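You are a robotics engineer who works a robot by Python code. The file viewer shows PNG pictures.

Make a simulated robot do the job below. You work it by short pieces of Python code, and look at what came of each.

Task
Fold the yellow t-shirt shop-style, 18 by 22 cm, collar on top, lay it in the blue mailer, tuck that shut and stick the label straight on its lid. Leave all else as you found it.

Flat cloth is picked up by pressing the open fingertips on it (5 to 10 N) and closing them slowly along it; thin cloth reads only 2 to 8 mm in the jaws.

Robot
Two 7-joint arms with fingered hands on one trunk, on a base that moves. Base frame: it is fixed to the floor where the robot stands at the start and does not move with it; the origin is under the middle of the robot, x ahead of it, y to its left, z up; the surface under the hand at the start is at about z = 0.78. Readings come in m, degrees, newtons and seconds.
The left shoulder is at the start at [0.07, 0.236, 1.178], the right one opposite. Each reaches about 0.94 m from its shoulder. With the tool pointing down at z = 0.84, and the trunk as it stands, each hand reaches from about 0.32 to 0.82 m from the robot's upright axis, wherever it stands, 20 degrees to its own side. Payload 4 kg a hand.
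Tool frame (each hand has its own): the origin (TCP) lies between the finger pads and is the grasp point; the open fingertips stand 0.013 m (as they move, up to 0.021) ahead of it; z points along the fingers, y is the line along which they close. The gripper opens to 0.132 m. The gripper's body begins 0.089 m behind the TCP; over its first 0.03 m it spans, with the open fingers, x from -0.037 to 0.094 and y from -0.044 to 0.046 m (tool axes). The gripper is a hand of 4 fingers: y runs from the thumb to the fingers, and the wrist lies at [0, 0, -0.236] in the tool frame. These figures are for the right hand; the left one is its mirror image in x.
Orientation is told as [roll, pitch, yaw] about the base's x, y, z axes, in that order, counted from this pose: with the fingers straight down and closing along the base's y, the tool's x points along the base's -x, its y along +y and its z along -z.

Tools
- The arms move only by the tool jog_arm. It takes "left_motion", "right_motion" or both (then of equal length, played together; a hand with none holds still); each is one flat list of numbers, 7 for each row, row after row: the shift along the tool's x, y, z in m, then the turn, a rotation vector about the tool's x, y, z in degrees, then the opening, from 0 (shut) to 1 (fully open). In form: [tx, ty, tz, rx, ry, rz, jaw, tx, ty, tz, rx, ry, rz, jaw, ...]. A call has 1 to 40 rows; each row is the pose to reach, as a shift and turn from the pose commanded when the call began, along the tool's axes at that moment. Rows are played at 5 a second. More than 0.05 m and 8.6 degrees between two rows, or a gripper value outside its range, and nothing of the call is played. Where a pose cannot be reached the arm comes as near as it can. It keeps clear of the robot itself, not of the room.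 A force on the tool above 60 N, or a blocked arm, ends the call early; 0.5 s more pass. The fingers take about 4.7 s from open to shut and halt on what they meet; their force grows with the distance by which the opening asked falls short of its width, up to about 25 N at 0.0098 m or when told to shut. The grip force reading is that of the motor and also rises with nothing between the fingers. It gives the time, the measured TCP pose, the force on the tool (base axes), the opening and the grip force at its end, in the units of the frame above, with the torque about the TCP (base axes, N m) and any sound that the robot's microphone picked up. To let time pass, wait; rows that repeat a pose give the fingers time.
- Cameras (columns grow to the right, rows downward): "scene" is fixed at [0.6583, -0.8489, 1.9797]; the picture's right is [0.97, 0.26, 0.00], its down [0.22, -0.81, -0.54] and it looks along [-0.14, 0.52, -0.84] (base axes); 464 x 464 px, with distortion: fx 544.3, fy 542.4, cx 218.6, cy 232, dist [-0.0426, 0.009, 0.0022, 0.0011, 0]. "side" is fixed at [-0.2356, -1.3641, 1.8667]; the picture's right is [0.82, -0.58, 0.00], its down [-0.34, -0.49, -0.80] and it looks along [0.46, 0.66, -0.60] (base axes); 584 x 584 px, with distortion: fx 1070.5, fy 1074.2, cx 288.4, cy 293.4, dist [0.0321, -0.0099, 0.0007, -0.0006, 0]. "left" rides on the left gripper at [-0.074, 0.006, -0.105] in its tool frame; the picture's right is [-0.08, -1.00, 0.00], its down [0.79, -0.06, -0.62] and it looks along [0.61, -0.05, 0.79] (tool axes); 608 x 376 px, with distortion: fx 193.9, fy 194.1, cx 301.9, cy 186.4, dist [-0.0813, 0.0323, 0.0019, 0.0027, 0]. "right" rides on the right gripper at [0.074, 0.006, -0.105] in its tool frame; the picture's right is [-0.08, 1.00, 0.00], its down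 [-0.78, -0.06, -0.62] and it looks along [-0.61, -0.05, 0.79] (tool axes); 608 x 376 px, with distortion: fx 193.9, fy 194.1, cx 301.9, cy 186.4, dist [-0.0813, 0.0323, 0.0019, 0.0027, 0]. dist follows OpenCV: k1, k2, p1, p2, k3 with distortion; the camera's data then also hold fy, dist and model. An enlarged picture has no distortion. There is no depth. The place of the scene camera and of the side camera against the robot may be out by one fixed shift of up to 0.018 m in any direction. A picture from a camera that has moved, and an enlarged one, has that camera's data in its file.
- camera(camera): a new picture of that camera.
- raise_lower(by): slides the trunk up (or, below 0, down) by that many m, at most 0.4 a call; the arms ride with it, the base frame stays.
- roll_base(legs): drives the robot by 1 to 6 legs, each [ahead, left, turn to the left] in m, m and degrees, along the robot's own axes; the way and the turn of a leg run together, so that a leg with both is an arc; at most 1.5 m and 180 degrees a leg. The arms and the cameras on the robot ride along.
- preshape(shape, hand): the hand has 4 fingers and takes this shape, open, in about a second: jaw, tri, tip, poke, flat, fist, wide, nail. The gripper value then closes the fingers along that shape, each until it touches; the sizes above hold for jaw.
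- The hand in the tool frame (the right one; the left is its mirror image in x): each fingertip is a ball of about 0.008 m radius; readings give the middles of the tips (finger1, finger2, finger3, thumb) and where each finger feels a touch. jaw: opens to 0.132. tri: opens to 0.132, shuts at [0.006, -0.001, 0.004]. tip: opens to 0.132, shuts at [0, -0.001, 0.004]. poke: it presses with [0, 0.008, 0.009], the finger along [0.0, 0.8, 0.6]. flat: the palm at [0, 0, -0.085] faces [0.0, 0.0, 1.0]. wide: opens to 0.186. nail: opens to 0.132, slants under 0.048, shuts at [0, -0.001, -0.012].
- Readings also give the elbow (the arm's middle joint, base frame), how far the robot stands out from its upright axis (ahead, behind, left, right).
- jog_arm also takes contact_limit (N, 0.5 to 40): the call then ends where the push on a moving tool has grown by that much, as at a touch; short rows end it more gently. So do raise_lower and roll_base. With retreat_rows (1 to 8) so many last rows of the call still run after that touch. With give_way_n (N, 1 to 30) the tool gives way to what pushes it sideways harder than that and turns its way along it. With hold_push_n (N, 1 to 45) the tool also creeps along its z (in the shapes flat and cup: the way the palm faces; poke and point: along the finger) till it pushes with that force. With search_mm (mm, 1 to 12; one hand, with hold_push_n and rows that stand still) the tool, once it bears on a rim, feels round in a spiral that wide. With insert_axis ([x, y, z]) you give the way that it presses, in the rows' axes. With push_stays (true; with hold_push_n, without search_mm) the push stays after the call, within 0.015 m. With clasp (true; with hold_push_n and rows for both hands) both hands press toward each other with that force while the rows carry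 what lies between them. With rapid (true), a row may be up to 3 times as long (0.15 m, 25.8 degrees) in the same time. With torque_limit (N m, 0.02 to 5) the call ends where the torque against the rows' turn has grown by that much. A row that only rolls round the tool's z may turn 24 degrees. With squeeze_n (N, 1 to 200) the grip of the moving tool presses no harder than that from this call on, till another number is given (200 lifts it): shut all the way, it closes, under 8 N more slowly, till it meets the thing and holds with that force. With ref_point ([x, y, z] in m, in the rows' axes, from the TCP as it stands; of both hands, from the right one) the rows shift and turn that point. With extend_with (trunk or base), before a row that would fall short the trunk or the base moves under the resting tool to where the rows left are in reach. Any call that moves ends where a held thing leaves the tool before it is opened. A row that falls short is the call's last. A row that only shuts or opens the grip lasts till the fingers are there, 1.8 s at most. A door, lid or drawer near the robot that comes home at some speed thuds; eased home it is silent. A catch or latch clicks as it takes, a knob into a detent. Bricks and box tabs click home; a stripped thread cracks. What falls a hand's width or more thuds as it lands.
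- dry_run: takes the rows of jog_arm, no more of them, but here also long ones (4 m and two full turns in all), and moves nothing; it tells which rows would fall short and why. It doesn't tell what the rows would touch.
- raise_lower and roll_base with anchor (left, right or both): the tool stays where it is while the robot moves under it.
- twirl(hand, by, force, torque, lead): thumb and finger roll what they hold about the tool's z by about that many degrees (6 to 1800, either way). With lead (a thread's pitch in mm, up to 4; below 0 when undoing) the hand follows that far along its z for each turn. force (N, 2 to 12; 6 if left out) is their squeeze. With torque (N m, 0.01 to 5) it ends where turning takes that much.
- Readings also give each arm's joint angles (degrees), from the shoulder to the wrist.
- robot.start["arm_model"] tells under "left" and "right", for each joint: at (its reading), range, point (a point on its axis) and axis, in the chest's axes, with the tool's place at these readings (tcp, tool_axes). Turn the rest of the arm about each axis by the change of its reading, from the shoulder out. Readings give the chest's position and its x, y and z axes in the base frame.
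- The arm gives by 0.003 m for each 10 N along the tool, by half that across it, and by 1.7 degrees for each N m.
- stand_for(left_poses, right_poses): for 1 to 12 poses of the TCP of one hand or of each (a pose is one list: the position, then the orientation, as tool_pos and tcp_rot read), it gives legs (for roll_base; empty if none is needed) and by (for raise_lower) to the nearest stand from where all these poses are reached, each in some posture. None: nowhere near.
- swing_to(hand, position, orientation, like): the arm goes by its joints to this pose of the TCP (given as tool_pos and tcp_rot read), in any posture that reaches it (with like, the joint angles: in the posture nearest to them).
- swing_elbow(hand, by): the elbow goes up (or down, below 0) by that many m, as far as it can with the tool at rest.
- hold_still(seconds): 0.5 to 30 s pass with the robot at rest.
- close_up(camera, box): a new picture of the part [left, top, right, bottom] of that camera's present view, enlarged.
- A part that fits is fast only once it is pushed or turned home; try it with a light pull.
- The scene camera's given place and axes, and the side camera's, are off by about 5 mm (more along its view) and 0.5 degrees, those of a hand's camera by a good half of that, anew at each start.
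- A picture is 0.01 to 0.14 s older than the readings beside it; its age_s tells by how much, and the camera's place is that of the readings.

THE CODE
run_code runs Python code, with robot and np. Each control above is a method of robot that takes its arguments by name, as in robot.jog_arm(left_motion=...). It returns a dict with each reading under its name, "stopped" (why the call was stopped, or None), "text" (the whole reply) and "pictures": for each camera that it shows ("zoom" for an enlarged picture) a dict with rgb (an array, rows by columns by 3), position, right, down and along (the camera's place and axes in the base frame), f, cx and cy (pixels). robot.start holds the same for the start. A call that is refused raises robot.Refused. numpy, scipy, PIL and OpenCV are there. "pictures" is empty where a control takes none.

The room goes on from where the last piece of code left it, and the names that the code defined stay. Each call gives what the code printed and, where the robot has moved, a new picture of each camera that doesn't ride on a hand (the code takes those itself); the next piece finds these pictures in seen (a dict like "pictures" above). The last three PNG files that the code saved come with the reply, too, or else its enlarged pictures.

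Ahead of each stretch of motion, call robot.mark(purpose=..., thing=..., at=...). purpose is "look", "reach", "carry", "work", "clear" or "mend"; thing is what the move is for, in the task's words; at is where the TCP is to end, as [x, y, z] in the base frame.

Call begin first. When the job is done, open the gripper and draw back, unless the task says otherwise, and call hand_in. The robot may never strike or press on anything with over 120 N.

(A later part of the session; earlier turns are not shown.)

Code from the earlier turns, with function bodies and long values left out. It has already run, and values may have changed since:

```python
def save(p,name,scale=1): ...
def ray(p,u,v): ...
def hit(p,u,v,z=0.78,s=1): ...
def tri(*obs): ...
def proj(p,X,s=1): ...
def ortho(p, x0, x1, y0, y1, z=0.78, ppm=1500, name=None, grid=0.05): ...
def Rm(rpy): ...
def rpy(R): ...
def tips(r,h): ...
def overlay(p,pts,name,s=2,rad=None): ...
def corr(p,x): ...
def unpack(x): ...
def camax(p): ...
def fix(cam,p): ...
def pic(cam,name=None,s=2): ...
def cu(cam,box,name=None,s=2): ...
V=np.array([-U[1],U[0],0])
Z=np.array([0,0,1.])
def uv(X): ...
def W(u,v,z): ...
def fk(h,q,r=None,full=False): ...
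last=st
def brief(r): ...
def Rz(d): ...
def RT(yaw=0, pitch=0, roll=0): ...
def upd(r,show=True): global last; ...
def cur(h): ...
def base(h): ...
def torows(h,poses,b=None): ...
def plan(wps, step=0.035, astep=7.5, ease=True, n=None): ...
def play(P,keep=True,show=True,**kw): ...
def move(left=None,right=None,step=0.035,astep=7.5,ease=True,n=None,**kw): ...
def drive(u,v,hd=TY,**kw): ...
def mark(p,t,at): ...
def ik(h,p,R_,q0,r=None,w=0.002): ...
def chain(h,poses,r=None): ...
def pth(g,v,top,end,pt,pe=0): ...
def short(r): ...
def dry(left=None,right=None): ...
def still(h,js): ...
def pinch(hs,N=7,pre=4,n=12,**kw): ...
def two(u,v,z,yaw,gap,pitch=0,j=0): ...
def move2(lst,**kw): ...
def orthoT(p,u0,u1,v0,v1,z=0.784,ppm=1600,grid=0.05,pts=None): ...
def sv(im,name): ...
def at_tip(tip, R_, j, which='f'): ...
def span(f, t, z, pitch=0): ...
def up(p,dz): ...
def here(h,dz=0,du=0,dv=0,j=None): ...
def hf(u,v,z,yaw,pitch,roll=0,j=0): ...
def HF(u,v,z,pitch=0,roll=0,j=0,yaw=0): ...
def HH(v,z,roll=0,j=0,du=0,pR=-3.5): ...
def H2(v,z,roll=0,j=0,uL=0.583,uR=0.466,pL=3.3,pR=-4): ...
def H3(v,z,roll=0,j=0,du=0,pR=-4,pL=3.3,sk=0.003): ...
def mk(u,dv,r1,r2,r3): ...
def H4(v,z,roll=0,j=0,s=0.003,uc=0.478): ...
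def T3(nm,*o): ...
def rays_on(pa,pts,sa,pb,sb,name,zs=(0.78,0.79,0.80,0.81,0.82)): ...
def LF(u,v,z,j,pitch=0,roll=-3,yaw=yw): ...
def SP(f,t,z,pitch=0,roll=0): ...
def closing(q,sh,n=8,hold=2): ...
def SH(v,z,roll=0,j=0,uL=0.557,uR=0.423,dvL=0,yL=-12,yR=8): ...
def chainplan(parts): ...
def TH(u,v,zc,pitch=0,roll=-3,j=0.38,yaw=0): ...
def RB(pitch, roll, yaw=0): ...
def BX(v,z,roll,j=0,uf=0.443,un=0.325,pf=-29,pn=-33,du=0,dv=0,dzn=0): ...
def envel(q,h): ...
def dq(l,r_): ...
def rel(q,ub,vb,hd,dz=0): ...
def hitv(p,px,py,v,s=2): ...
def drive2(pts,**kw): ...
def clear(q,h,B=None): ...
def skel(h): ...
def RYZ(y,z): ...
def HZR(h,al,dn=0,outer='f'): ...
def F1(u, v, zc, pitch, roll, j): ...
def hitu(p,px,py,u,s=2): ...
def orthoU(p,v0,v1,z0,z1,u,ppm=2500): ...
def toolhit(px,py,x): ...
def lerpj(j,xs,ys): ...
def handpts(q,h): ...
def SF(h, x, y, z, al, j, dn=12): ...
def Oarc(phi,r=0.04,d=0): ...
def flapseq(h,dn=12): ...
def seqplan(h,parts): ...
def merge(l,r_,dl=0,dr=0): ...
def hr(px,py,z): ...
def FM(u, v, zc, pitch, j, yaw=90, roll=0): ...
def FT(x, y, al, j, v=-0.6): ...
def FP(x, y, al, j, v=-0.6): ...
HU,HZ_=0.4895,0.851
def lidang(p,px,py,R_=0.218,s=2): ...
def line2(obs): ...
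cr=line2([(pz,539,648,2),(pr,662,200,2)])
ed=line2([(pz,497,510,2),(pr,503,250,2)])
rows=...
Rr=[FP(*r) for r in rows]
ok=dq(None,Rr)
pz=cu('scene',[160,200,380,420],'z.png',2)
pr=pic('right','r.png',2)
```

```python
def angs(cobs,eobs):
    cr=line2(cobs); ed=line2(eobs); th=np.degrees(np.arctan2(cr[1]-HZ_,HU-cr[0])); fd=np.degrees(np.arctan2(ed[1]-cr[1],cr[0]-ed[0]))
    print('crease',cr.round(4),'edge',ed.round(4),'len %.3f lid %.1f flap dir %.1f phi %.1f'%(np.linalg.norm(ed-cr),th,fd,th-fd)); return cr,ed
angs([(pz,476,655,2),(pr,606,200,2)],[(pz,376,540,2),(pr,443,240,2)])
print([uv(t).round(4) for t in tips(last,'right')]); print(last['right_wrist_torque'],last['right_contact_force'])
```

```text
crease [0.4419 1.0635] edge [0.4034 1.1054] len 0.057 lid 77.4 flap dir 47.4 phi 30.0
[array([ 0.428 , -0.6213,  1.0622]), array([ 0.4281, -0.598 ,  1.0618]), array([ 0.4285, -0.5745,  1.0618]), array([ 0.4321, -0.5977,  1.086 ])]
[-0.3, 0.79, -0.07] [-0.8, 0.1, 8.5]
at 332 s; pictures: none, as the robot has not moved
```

```python
def lidpt(th,s=0.218,d=0):  # point s along the lid, d off its inner face
    a=np.radians(th); return np.array([HU-s*np.cos(a)-d*np.sin(a),HZ_+s*np.sin(a)-d*np.cos(a)])
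pR,RR=cur('right'); cr=np.array([0.4419,1.0635]); crT=RR.T@(W(cr[0],-0.598,cr[1])-pR); print('crease in tool',crT)
def lev(th,al,j=0):
    R_=RT(90,-al,0); c=lidpt(th); return (W(c[0],-0.6,c[1])-R_@crT*[1,1,1],R_,j)
for al in(85,95,105,115):
    seq=[lev(77.4+(90-77.4)*t,75+(al-75)*t) for t in(0.33,0.66,1)]
    print(al,dq(None,seq)); chain('right',seq)
```

```text
crease in tool [0.0004 0.     0.0159]
85 ok
r [ 0.442 -0.6    1.07 ] [ 133    4 -138  129  -76  -57   44] err 0.000 0.0 elb [ 0.16 -0.72  1.4 ] wr [ 0.21 -0.6   1.12]
r [ 0.457 -0.6    1.071] [ 131    2 -140  125  -78  -61   46] err 0.000 0.0 elb [ 0.17 -0.71  1.39] wr [ 0.22 -0.6   1.11]
r [ 0.474 -0.6    1.07 ] [ 128    0 -142  121  -80  -64   49] err 0.000 0.0 elb [ 0.18 -0.7   1.37] wr [ 0.24 -0.6   1.09]
95 right hand would fall short: row 2, 3 (row 2: joint 3, 5 at its end (1 is at the shoulder); short by 0.007 m and 4.0 degrees
r [ 0.442 -0.6    1.069] [ 132   -4 -142  128  -82  -59   57] err 0.000 0.0 elb [ 0.16 -0.68  1.39] wr [ 0.21 -0.6   1.1 ]
r [ 0.457 -0.6    1.069] [ 130   -4 -145  124  -82  -64   57] err 0.005 3.1 elb [ 0.17 -0.68  1.38] wr [ 0.23 -0.6   1.09]
r [ 0.474 -0.6    1.068] [ 101   28 -114  120  -70  -96    1] err 0.000 0.0 elb [ 0.21 -0.86  1.23] wr [ 0.24 -0.6   1.05]
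105 right hand would fall short: row 2, 3 (row 2: joint 3, 5 at its end (1 is at the shoulder); short by 0.016 m and 11.0 degrees
r [ 0.442 -0.6    1.068] [ 133   -7 -145  128  -82  -59   61] err 0.003 1.9 elb [ 0.16 -0.66  1.39] wr [ 0.21 -0.6   1.1 ]
r [ 0.457 -0.6    1.067] [ 127    1 -145  123  -82  -73   53] err 0.014 7.7 elb [ 0.18 -0.71  1.36] wr [ 0.23 -0.62  1.08]
r [ 0.474 -0.6    1.065] [ 101   23 -123  115  -64 -107    4] err 0.000 0.0 elb [ 0.22 -0.84  1.22] wr [ 0.25 -0.6   1.  ]
115 right hand would fall short: row 1, 2, 3 (row 1: joint 3, 5 at its end (1 is at the shoulder); short by 0.005 m and 5.0 degrees
r [ 0.442 -0.6    1.067] [ 132   -6 -145  127  -82  -62   60] err 0.007 4.6 elb [ 0.16 -0.67  1.39] wr [ 0.21 -0.6   1.1 ]
r [ 0.458 -0.6    1.065] [ 101   27 -120  121  -60 -105   -3] err 0.000 0.0 elb [ 0.21 -0.85  1.23] wr [ 0.23 -0.6   1.02]
r [ 0.475 -0.6    1.062] [ 109   11 -145  111  -33 -113   -4] err 0.000 0.2 elb [ 0.22 -0.77  1.27] wr [ 0.26 -0.6   0.96]
at 332 s; pictures: scene, side
```

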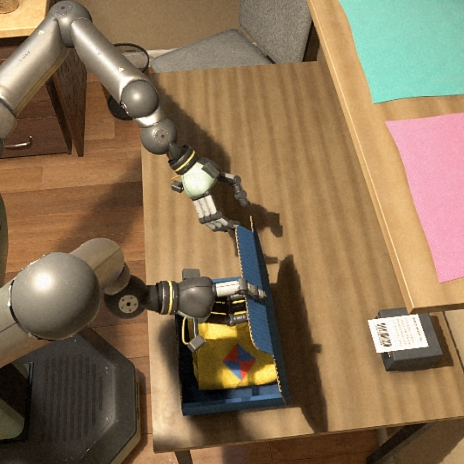

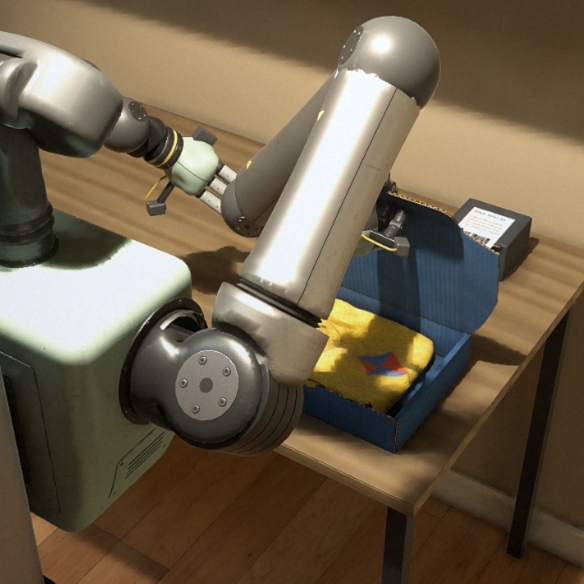

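```python
crT=np.array([0,0.0,0.016])
seq=[lev(77.4+(90-77.4)*t,75+(86-75)*t) for t in(0.1,0.25,0.45,0.65,0.85,1,1)]
seq=[(q[0]-Z*0.002+V*0.0,q[1],0) for q in seq]
ok=dq(None,seq); print(ok, uv(seq[0][0]),uv(base('right')[0]))
if ok=='ok':
    mark('work','blue mailer',seq[-1][0]); play({'right':seq},squeeze_n=19)
    pz=cu('scene',[160,200,380,420],'z.png',2)
    pr=pic('right','r.png',2)
    print([l for l in last['text'].split('\n') if l.startswith('right_t') or 'sound' in l or 'right_fingertips' in l or 'right_wrist' in l])
```

```text
ok [ 0.4311 -0.6     1.0666] [ 0.4274 -0.6     1.0651]
t 334.5 stopped: None
  left uvz [ 0.4214 -0.3642  1.0026] rpyT [  0.1  49.9 145.1] F [ 0.3 -1.7  1.1] w 0.0513 g 0.1 elb [0.09 0.02 1.23] q [ 106   58 -103  124  -42  -18   26]
  right uvz [ 0.4741 -0.5993  1.0695] rpyT [-85.5   0.1  90.2] F [1.1 1.1 3.1] w 0.0092 g 19.2 elb [ 0.17 -0.68  1.38] q [ 130   -5 -145  122  -81  -63   56]
['right_tool_pos: [0.6574, -0.3896, 1.0695]', 'right_tcp_rot: [-85.5, 0.1, 111.2]', 'right_wrist_torque: [-0.28, 0.81, -0.1]', 'right_fingertips: [[0.0226, 0.0033, 0.0036], [-0.0001, 0.0026, 0.0036], [-0.0225, 0.0023, 0.0044], [0.0003, -0.0166, 0.0017]]', 'right_touch: [[0.0243, -0.0014, 0.0092], [0.001, -0.0023, 0.0082], [-0.0216, -0.002, 0.0075], [0.0004, -0.0204, -0.0184]]']
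at 335 s; pictures: scene, side, z.png, r.png
```

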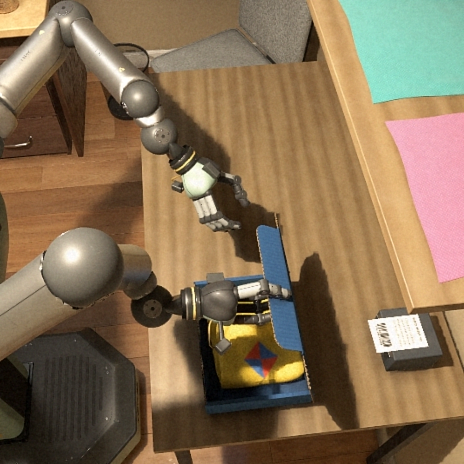

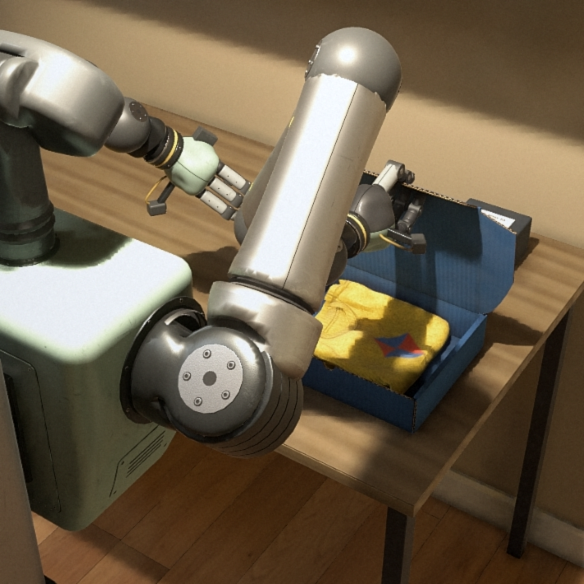

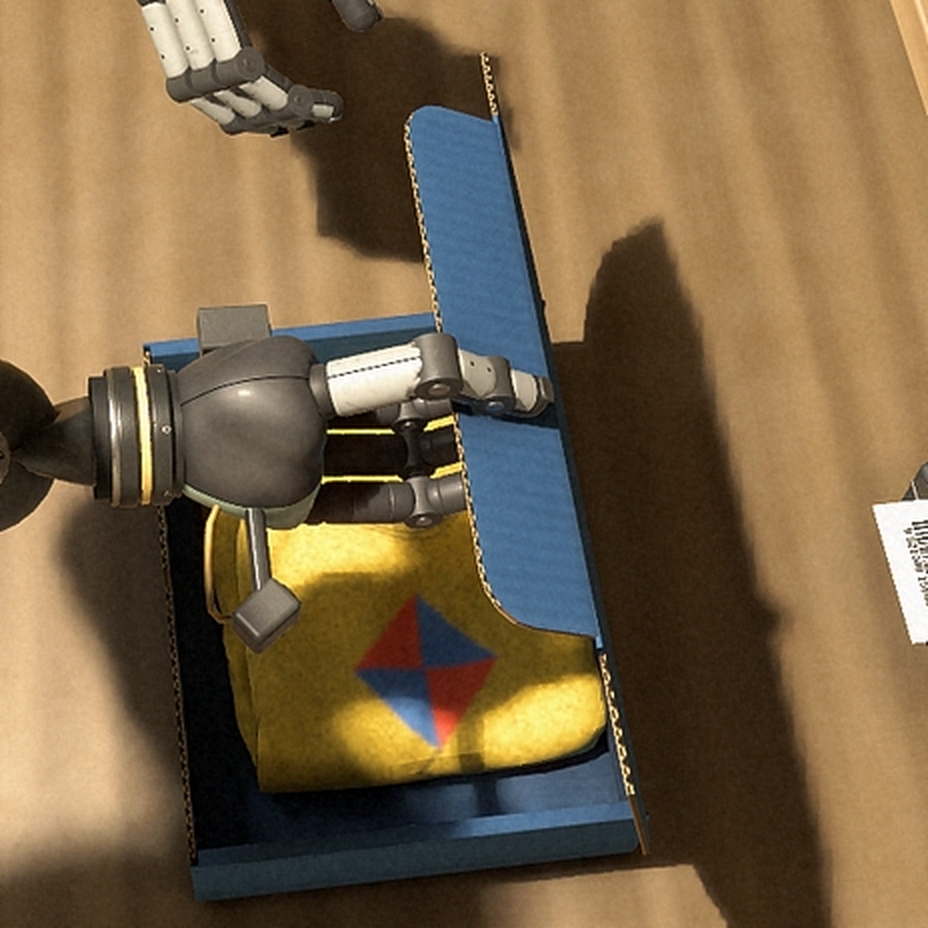

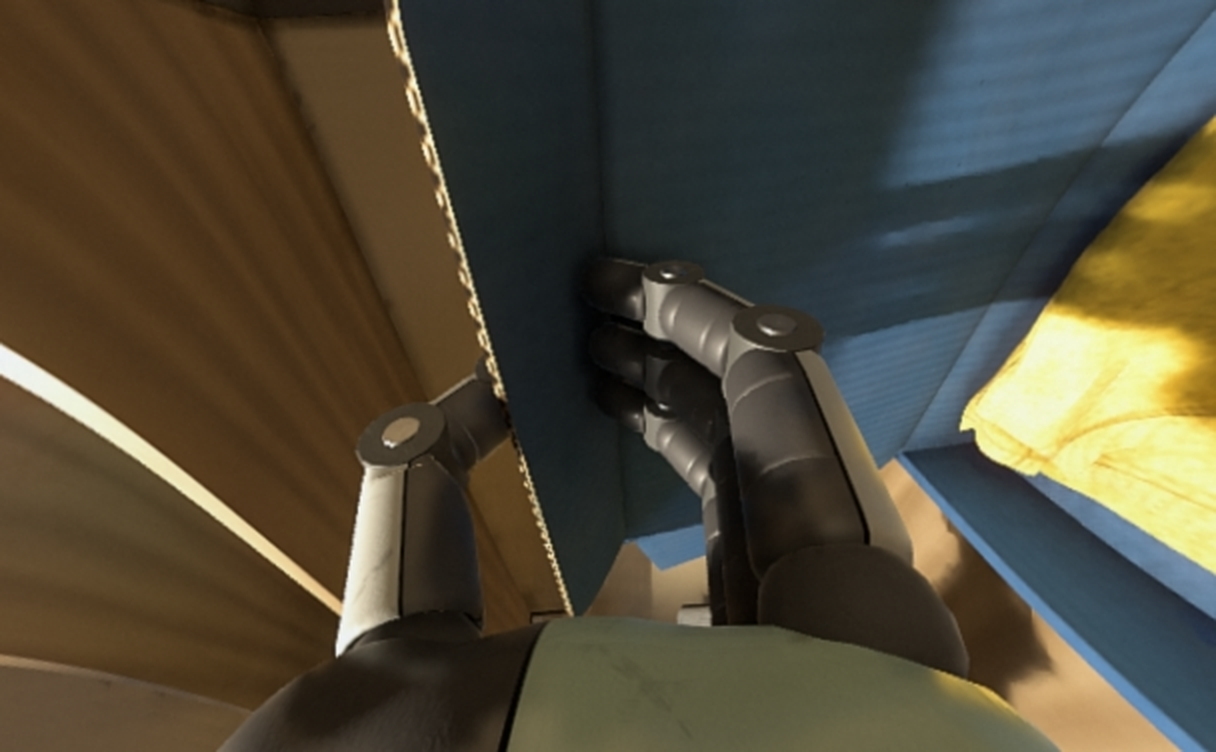

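```python
pz2=cu('side',[300,150,540,450],'z2.png',1.6)
zb=cu('scene',[190,370,330,430],'z.png',2)
```

```text
at 335 s; pictures: z2.png, z.png
```

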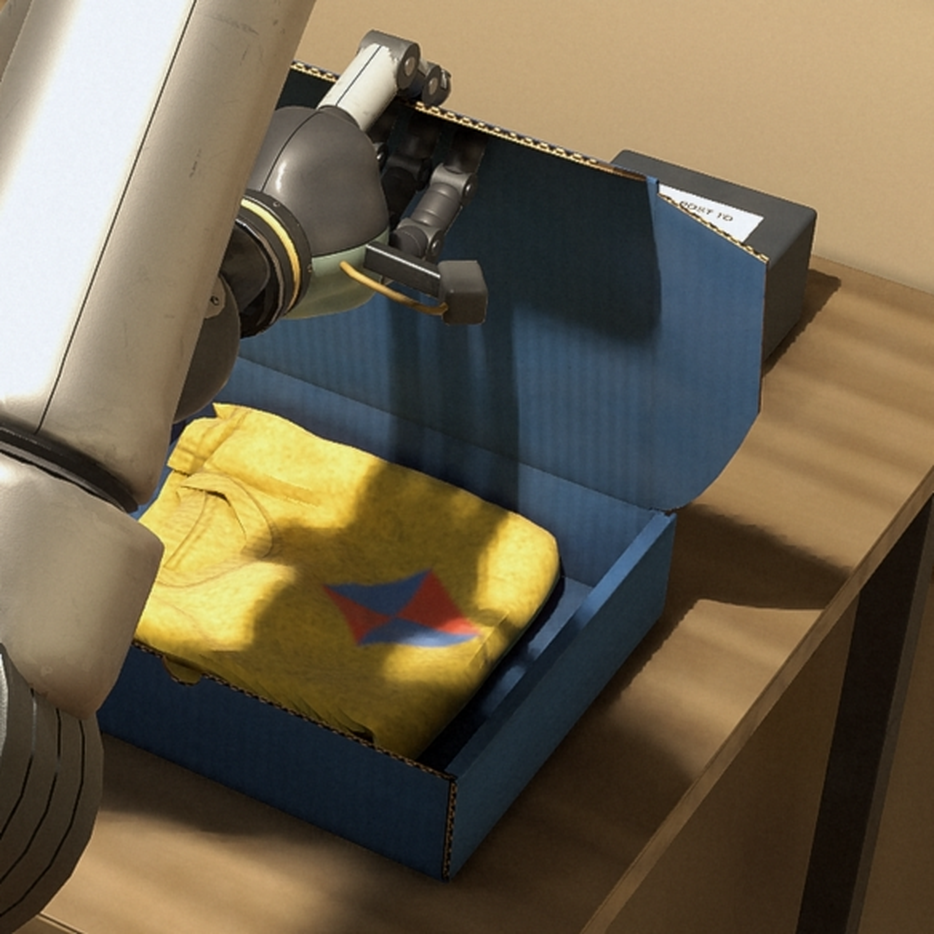

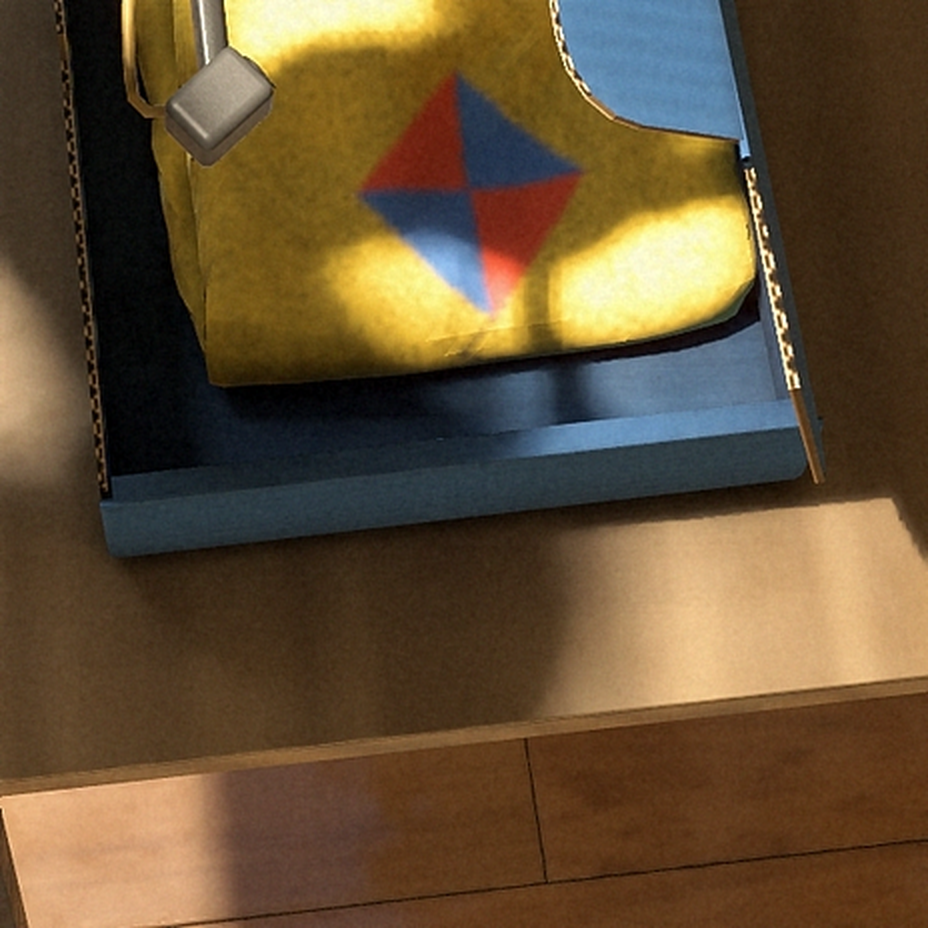

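```python
a=T3('front right top',(zb,101,501,2),(pz2,455,783,1.6))
b=T3('front right bottom',(zb,110,556,2),(pz2,447,881,1.6))
c=T3('back right top',(zb,821,419,2),(pz2,676,513,1.6))
d=T3('crease corner',(zb,746,158,2),(pz2,657,180,1.6))
e=T3('side flap corner',(zb,795,388,2),(pz2,767,261,1.6))
print('front left top',uv(hit(pz,144,345,0.849,2)))
HU=0.4895+(a[0]-0.270); print(HU)
angs([(pz,602,645,2),(pr,602,200,2)],[(pz,480,560,2),(pr,457,240,2)])
```

```text
front right top [ 0.3179 -0.7185  0.8482] [0.0002, 0.0002]
front right bottom [ 0.3192 -0.7196  0.7872] [0.0002, 0.0002]
back right top [ 0.5414 -0.7193  0.8566] [0.0005, 0.0005]
crease corner [ 0.4923 -0.7062  1.0686] [0.0, 0.0]
side flap corner [ 0.4986 -0.7595  1.0424] [0.0002, 0.0002]
front left top [ 0.3174 -0.4341  0.849 ]
0.5373765808055768
crease [0.4932 1.0691] edge [0.4448 1.0995] len 0.057 lid 78.6 flap dir 32.1 phi 46.5
at 335 s; pictures: none, as the robot has not moved
```

```python
p0,R0_=base('right'); u0=uv(p0)
seq=[(W(u0[0]-0.002*t,u0[1],u0[2]-0.017*t),RT(90,-86+2*t,0),0) for t in(0.15,0.35,0.55,0.75,0.9,1,1)]
ok=dq(None,seq); print(ok)
if ok=='ok':
    mark('work','blue mailer',seq[-1][0]); play({'right':seq},squeeze_n=23)
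    pz=cu('scene',[160,200,380,420],'z.png',2)
    pr=pic('right','r.png',2)
    def info(h='right'): print([l for l in last['text'].split('\n') if l.startswith(h+'_tou') or 'sound' in l or h+'_fingertips' in l or h+'_wrist' in l or 'heard' in l])
    info()
```

```text
ok
t 336.2 stopped: None
  left uvz [ 0.4202 -0.3644  1.003 ] rpyT [  0.1  50.  145.1] F [ 0.4 -1.9  1.2] w 0.0513 g 0.1 elb [0.09 0.02 1.23] q [ 106   58 -103  124  -42  -18   26]
  right uvz [ 0.4713 -0.5993  1.0575] rpyT [-84.2   0.1  90.2] F [-1.4 -0.5 14.8] w 0.007 g 22.9 elb [ 0.18 -0.68  1.37] q [ 128   -4 -145  122  -80  -63   55]
['right_wrist_torque: [-0.19, 0.67, -0.04]', 'right_fingertips: [[0.0229, -0.0011, 0.001], [-0.0006, -0.0011, 0.0025], [-0.0228, -0.0009, 0.0021], [0.0001, -0.0176, 0.0032]]', 'right_touch: [[0.0245, -0.0061, 0.0047], [-0.0007, -0.007, 0.0042], [-0.0235, -0.0065, 0.0033], [0.0002, -0.0119, 0.0001]]']
at 336 s; pictures: scene, side, z.png, r.png
```

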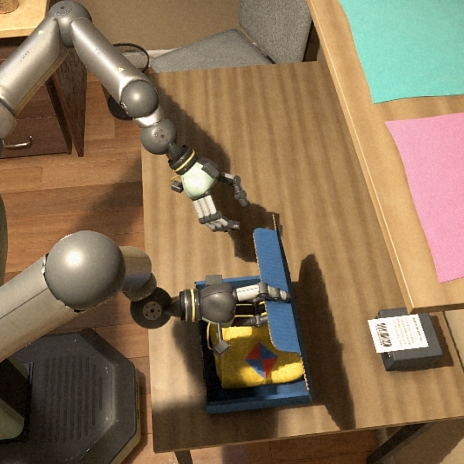

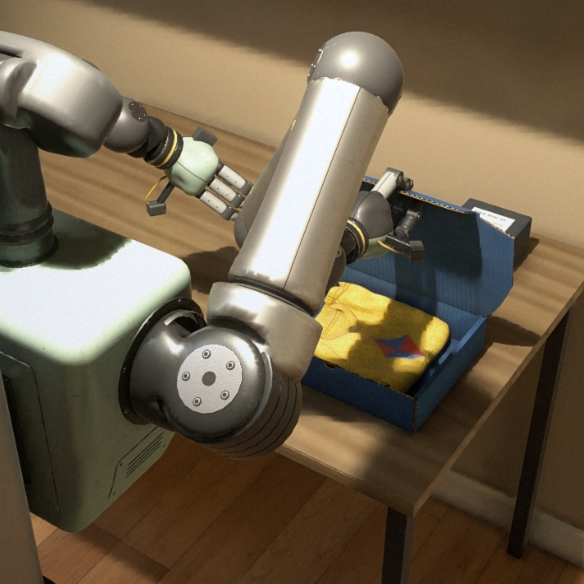

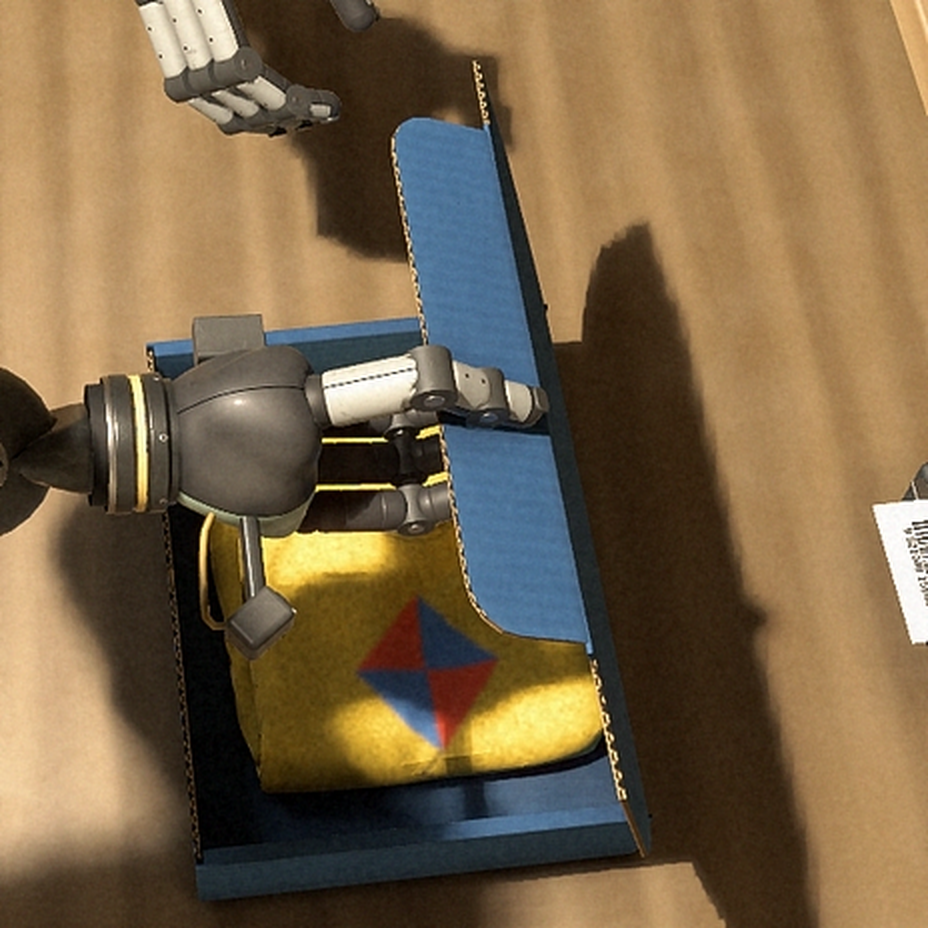

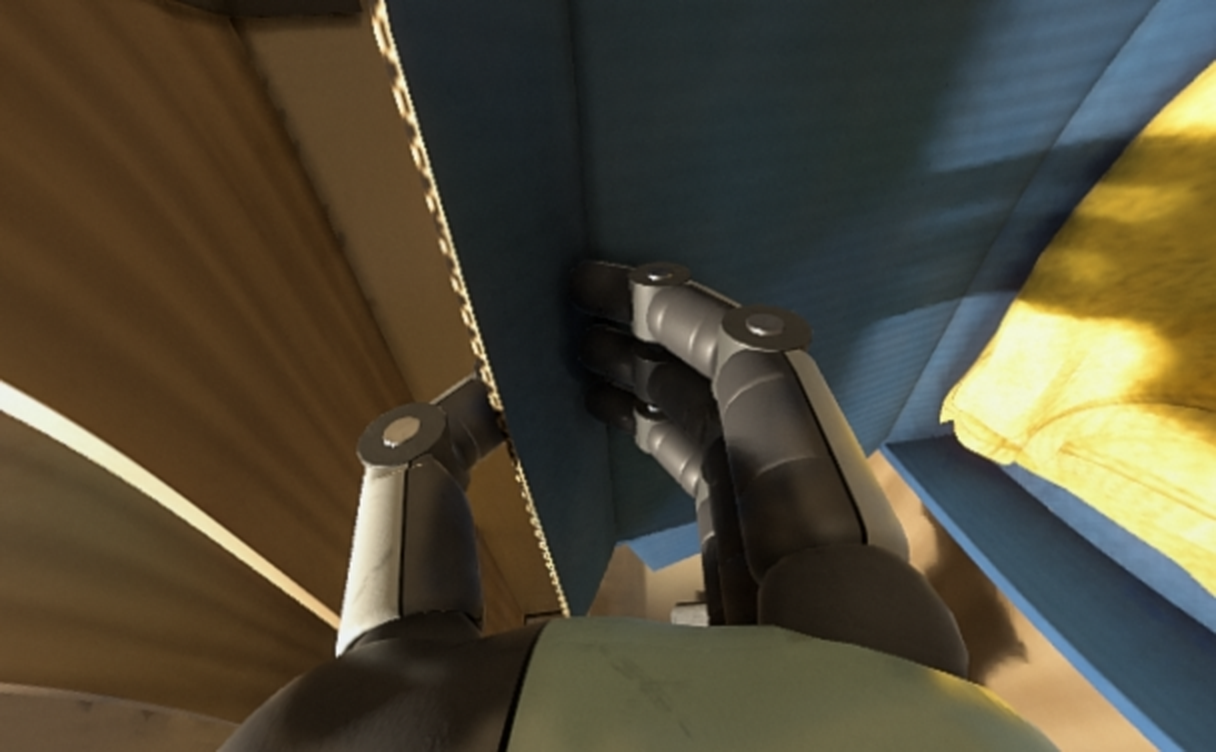

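```python
HU=0.539
angs([(pz,591,650,2),(pr,576,200,2)],[(pz,463,565,2),(pr,441,240,2)])
print([uv(t).round(4) for t in tips(last,'right')])
```

```text
crease [0.4892 1.0645] edge [0.4389 1.0898] len 0.056 lid 76.9 flap dir 26.7 phi 50.2
[array([ 0.4725, -0.6222,  1.0585]), array([ 0.4739, -0.5987,  1.0583]), array([ 0.4734, -0.5765,  1.0581]), array([ 0.4763, -0.5994,  1.0747])]
at 336 s; pictures: none, as the robot has not moved
```

```python
p0,R0_=base('right'); u0=uv(p0)
seq=[(W(u0[0]-0.006*t,u0[1],u0[2]+0.026*t),RT(90,-84+2*t,0),min(0.34,0.06+0.32*t)) for t in np.linspace(0,1,9)[1:]]
mark('work','blue mailer',seq[-1][0]); play({'right':seq})
pz=cu('scene',[160,200,380,420],'z.png',2)
pr=pic('right','r.png',2); info()
```

```text
t 339.0 stopped: None
  left uvz [ 0.4213 -0.3643  1.0025] rpyT [  0.1  49.9 145.1] F [-0.  -1.7  0.8] w 0.0513 g 0.0 elb [0.09 0.02 1.23] q [ 106   58 -103  124  -42  -18   26]
  right uvz [ 0.4659 -0.5992  1.0778] rpyT [-82.3   0.1  90.1] F [1.3 0.7 3. ] w 0.047 g 0.0 elb [ 0.16 -0.7   1.4 ] q [ 134   -1 -143  125  -73  -60   46]
['right_wrist_torque: [-0.22, 0.51, -0.08]', 'right_fingertips: [[0.0228, 0.0293, 0.0046], [0.0002, 0.0297, 0.0048], [-0.0223, 0.0294, 0.0053], [-0.0002, -0.0341, 0.0033]]']
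at 339 s; pictures: scene, side, z.png, r.png
```

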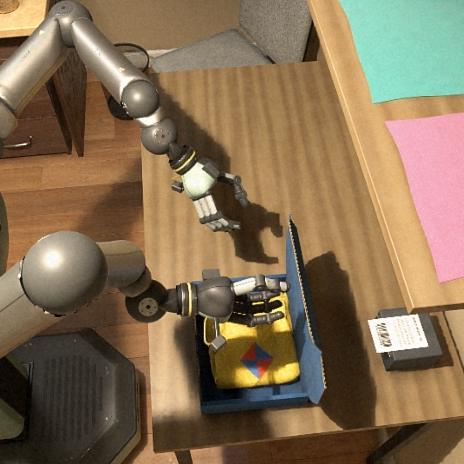

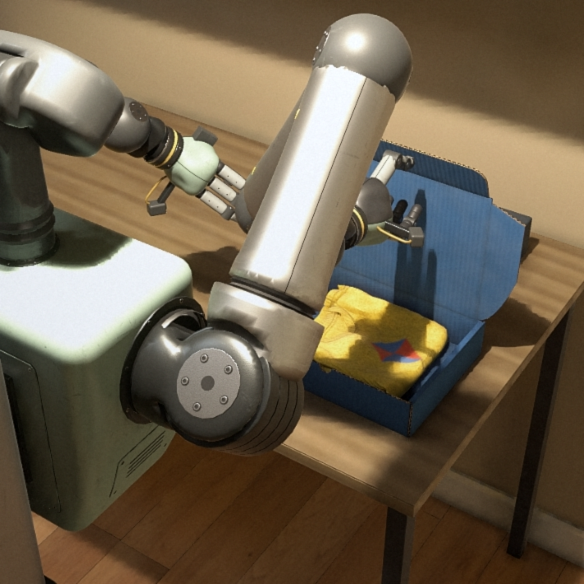

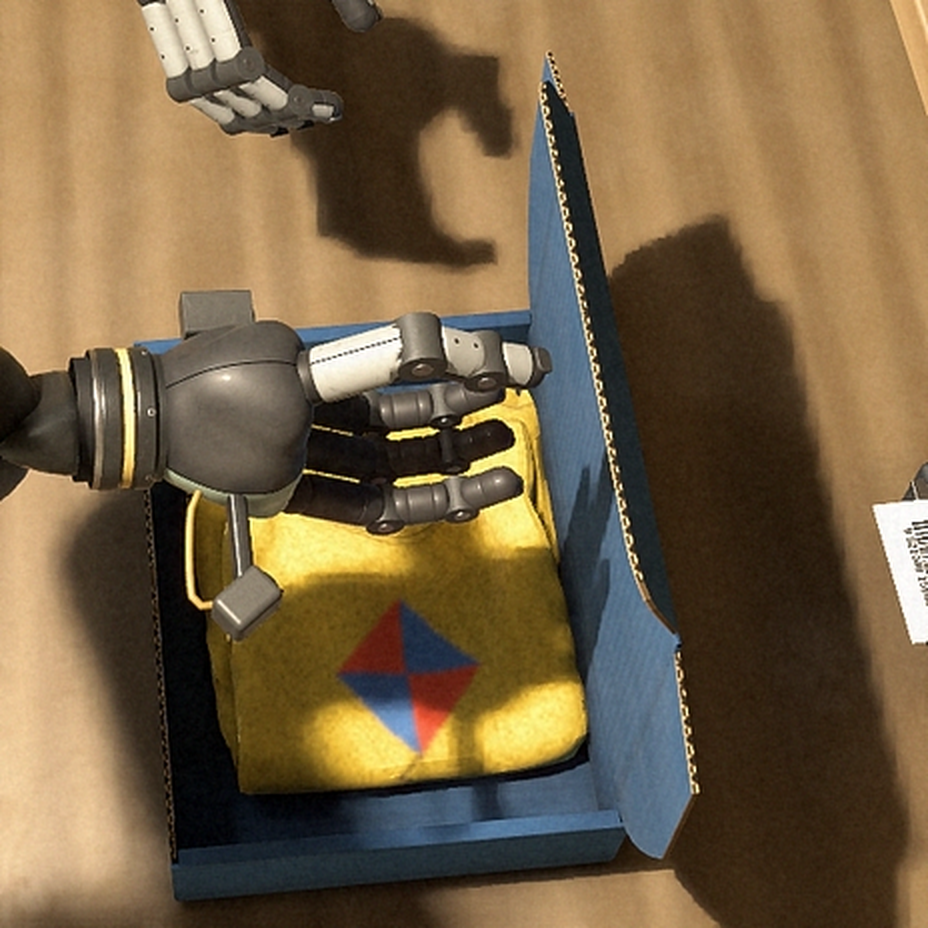

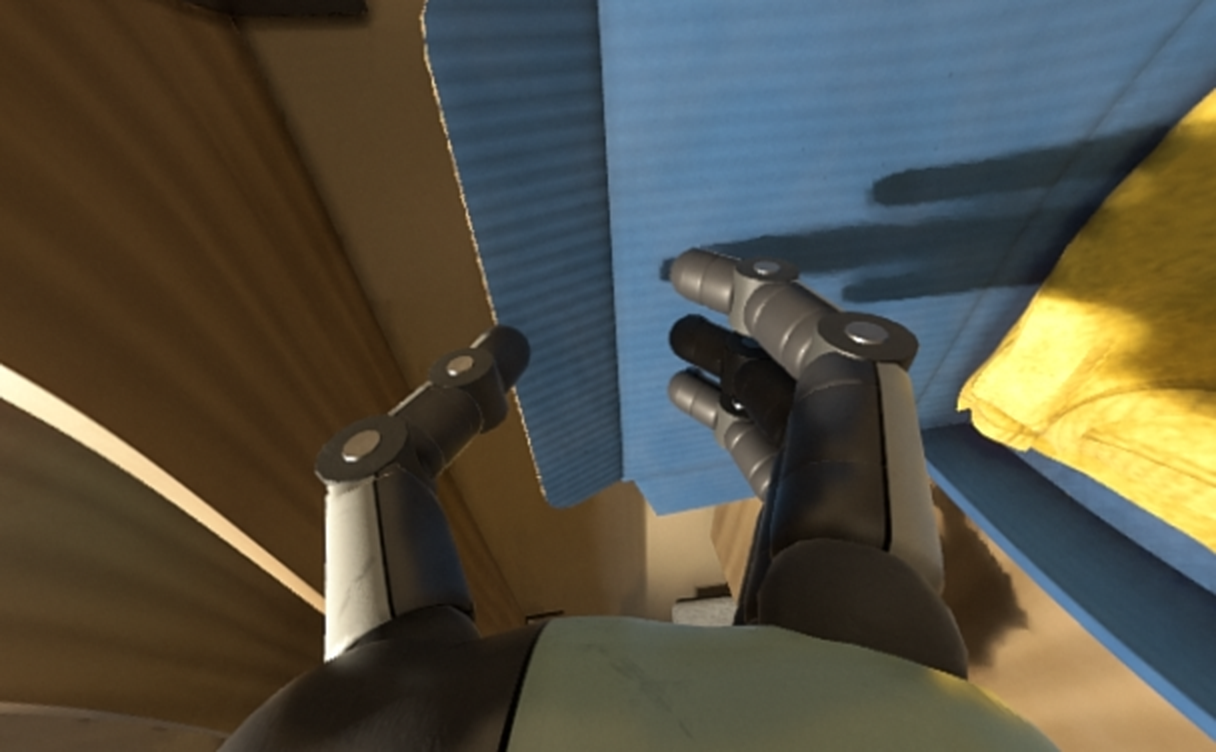

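```python
a=uv(hit(pz,172,865,0.849,2)); b=uv(hit(pz,134,344,0.849,2)); print(a,b)
HU=0.4895+(a[0]-0.2695); print(HU)
angs([(pz,679,642,2),(pr,608,200,2)],[(pz,620,500,2),(pr,474,240,2)])
```

```text
[ 0.3085 -0.7171  0.849 ] [ 0.3119 -0.4329  0.849 ]
0.5285309187682528
crease [0.5247 1.0702] edge [0.5015 1.121 ] len 0.056 lid 89.0 flap dir 65.4 phi 23.6
at 339 s; pictures: none, as the robot has not moved
```

```python
cr=np.array([0.5247,1.0702])
def GP(c,dr,r,al,j,v=-0.60,off=0):  # middle of the tips on the flap: world direction dr, radius r
    a=np.radians(dr); m=c+r*np.array([-np.cos(a),np.sin(a)])+off*np.array([np.sin(a),np.cos(a)]); R_=RT(90,-al,0)
    return (W(m[0],v,m[1])-R_@np.array([0,-0.001,0.004]),R_,j)
def segclear(q,h,a,b):
    C,r=handpts(q,h); P=C[:,[0,2]]; d=b-a; t=np.clip((P-a)@d/(d@d),0,1); return round(float((np.linalg.norm(P-a-t[:,None]*d,axis=1)-r-0.0015).min()),4)
ed=np.array([0.5015,1.121])
g1=GP(cr,55,0.068,64,0.3); g2=GP(cr,64,0.058,50,0.25); g3=GP(cr,65,0.045,47,0.16)
Rr=plan({'right':[g1,g2,g3]},step=0.012,astep=5)['right']
print(len(Rr),[segclear(q,'right',cr,ed) for q in Rr]); print(dq(None,Rr))
```

```text
11 [0.0169, 0.013, 0.0146, 0.0189, 0.0217, 0.0208, 0.0184, 0.0165, 0.0143, 0.0101, 0.0081]
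ok
at 339 s; pictures: scene, side
```

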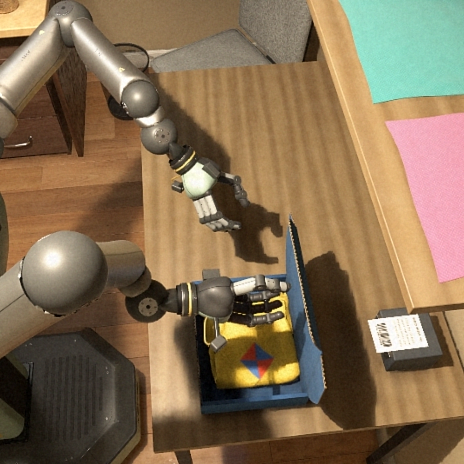

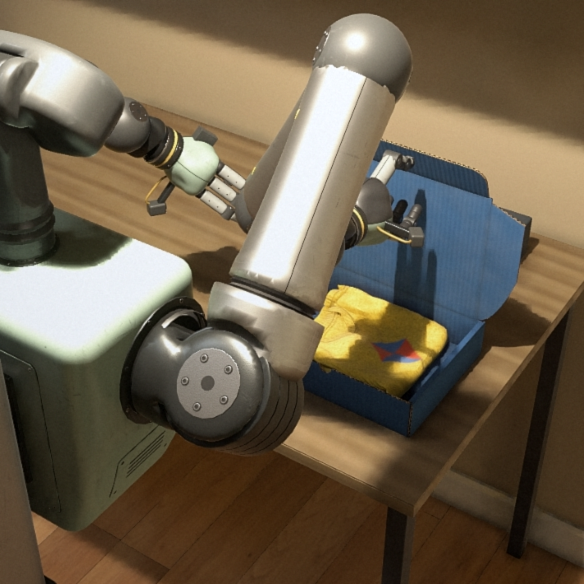

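```python
Rr+=[GP(cr,d,0.044,47,j) for d,j in[(65,0.11),(64,0.06),(63,0.02),(62,0),(62,0)]]
mark('reach','blue mailer',Rr[-1][0]); play({'right':Rr},squeeze_n=18)
pz=cu('scene',[160,200,380,420],'z.png',2)
pr=pic('right','r.png',2); info()
```

```text
t 344.1 stopped: None
  left uvz [ 0.4217 -0.3647  1.0023] rpyT [  0.1  49.9 145.1] F [ 0.6 -1.6  0.8] w 0.0513 g 0.1 elb [0.09 0.02 1.23] q [ 106   58 -103  124  -42  -18   26]
  right uvz [ 0.5003 -0.5987  1.1111] rpyT [-46.9   0.2  89.8] F [0.8 0.1 2.1] w 0.0062 g 17.8 elb [ 0.13 -0.83  1.41] q [ 137   22 -124  106  -57   -8   -9]
['right_wrist_torque: [-0.13, 0.46, -0.03]', 'right_fingertips: [[0.0227, 0.0089, 0.0039], [0.0004, 0.0086, 0.0038], [-0.0228, 0.0091, 0.004], [-0.0003, -0.0086, 0.0019]]', 'right_touch: [[0.0241, 0.0037, 0.0062], [0.0001, 0.0023, 0.0066], [-0.023, 0.0035, 0.0062], [-0.0002, -0.0017, -0.0009]]']
at 344 s; pictures: scene, side, z.png, r.png
```

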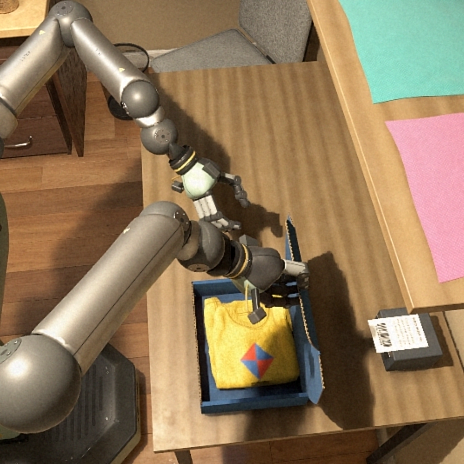

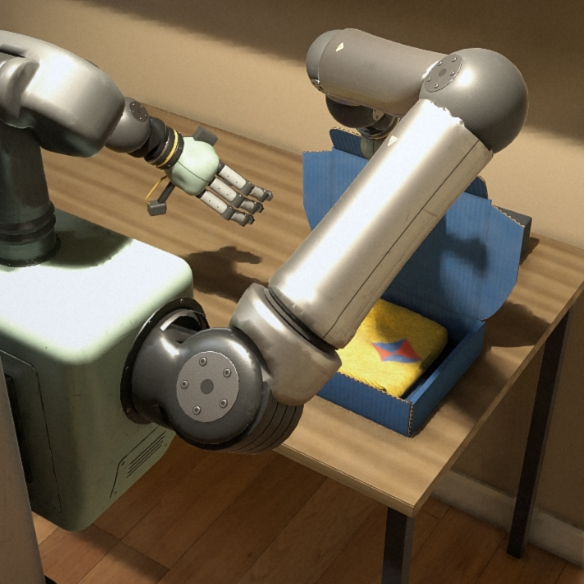

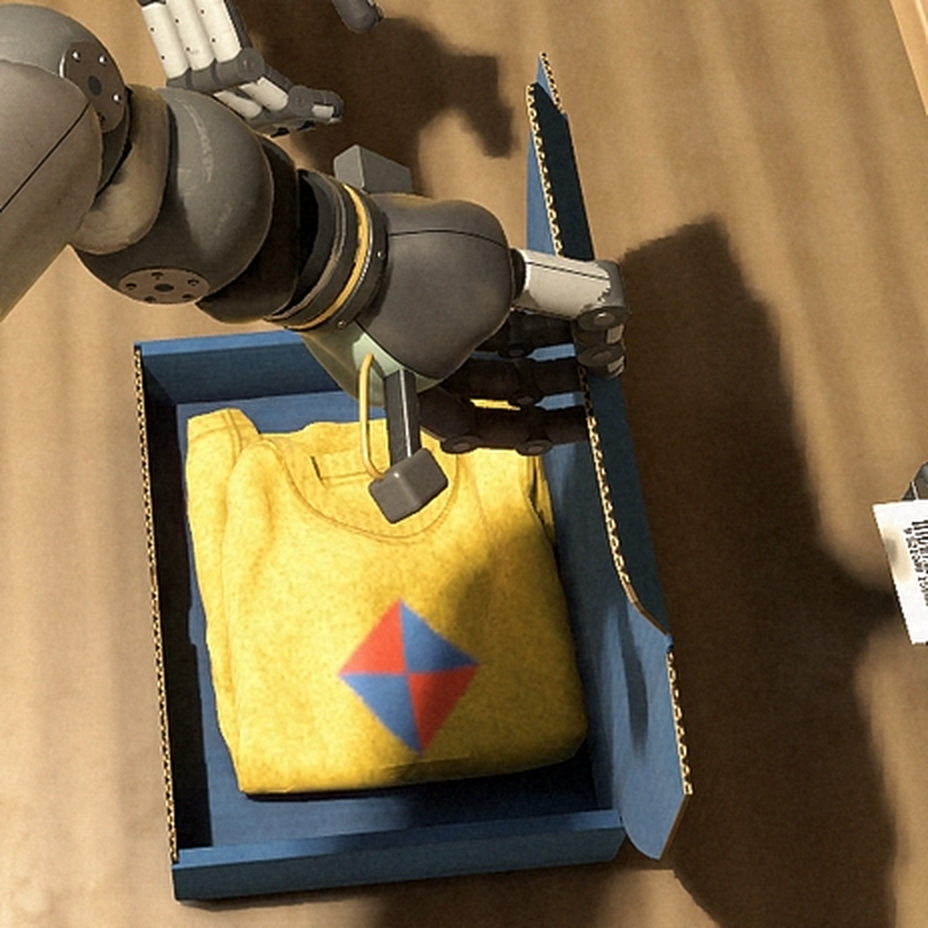

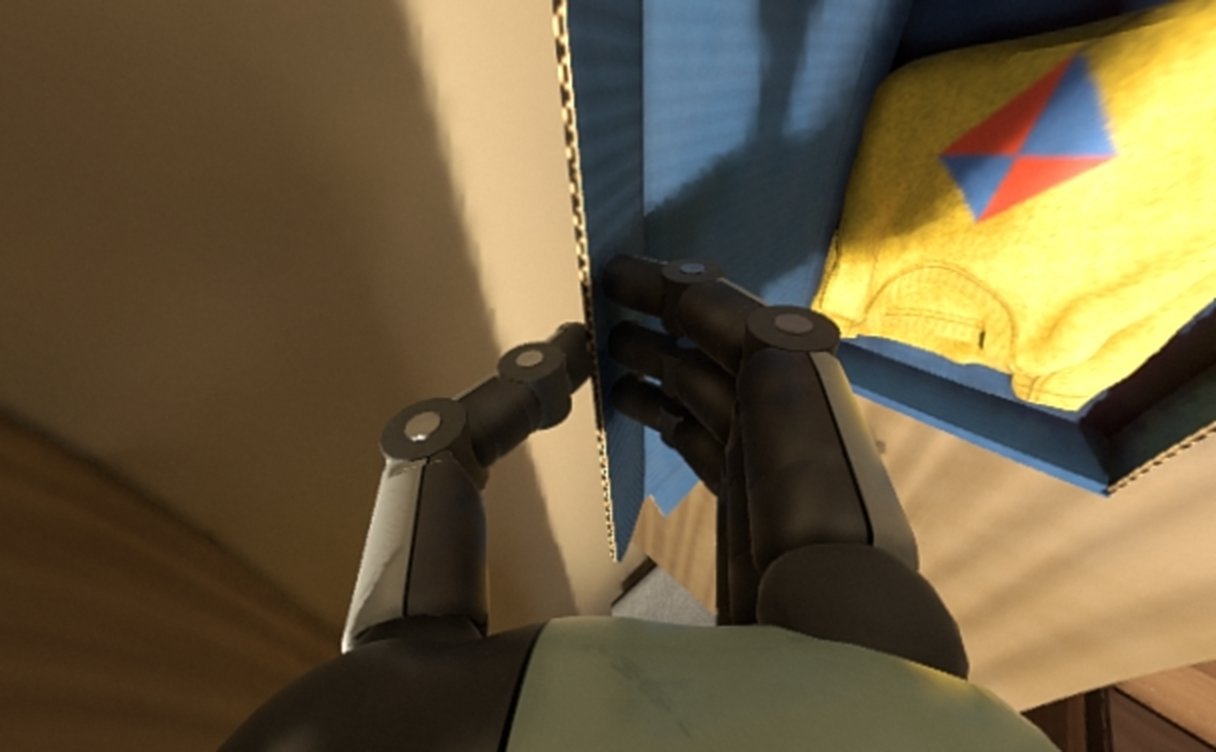

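```python
cr=np.array([0.522,1.070])
ts=np.array([0.05,0.13,0.23,0.34,0.45,0.56,0.67,0.78,0.88,0.96,1.0])
Rr=[]
for t in ts:
    q=GP(cr,62-77*t,0.043,47+35*min(1,t*1.25),0); Rr.append((q[0]-Z*0.003*min(1,3*t),q[1],0))
ok=dq(None,Rr); print(ok)
if ok=='ok':
    mark('work','blue mailer',Rr[-1][0]); play({'right':Rr})
    pz=cu('scene',[160,200,380,420],'z.png',2)
    pr=pic('right','r.png',2); info()
```

```text
ok
t 346.6 stopped: None
  left uvz [ 0.4212 -0.3646  1.0025] rpyT [  0.1  50.  145.1] F [ 0.5 -1.9  1. ] w 0.0513 g 0.1 elb [0.09 0.02 1.23] q [ 106   58 -103  124  -42  -18   26]
  right uvz [ 0.476  -0.5992  1.059 ] rpyT [-82.4  -0.1  90.2] F [ 0.  -0.2  9.3] w 0.0062 g 18.6 elb [ 0.19 -0.76  1.35] q [ 123   10 -133  122  -80  -68   36]
['right_wrist_torque: [-0.18, 0.5, -0.07]', 'right_fingertips: [[0.0229, 0.008, 0.0039], [0.0005, 0.0073, 0.0043], [-0.0234, 0.0081, 0.0043], [-0.0004, -0.0079, 0.0005]]', 'right_touch: [[0.0233, 0.0018, 0.0018], [0.0001, 0.0023, 0.0012], [-0.023, 0.0016, 0.0021], [0.0006, -0.0019, 0.0031]]']
at 347 s; pictures: scene, side, z.png, r.png
```

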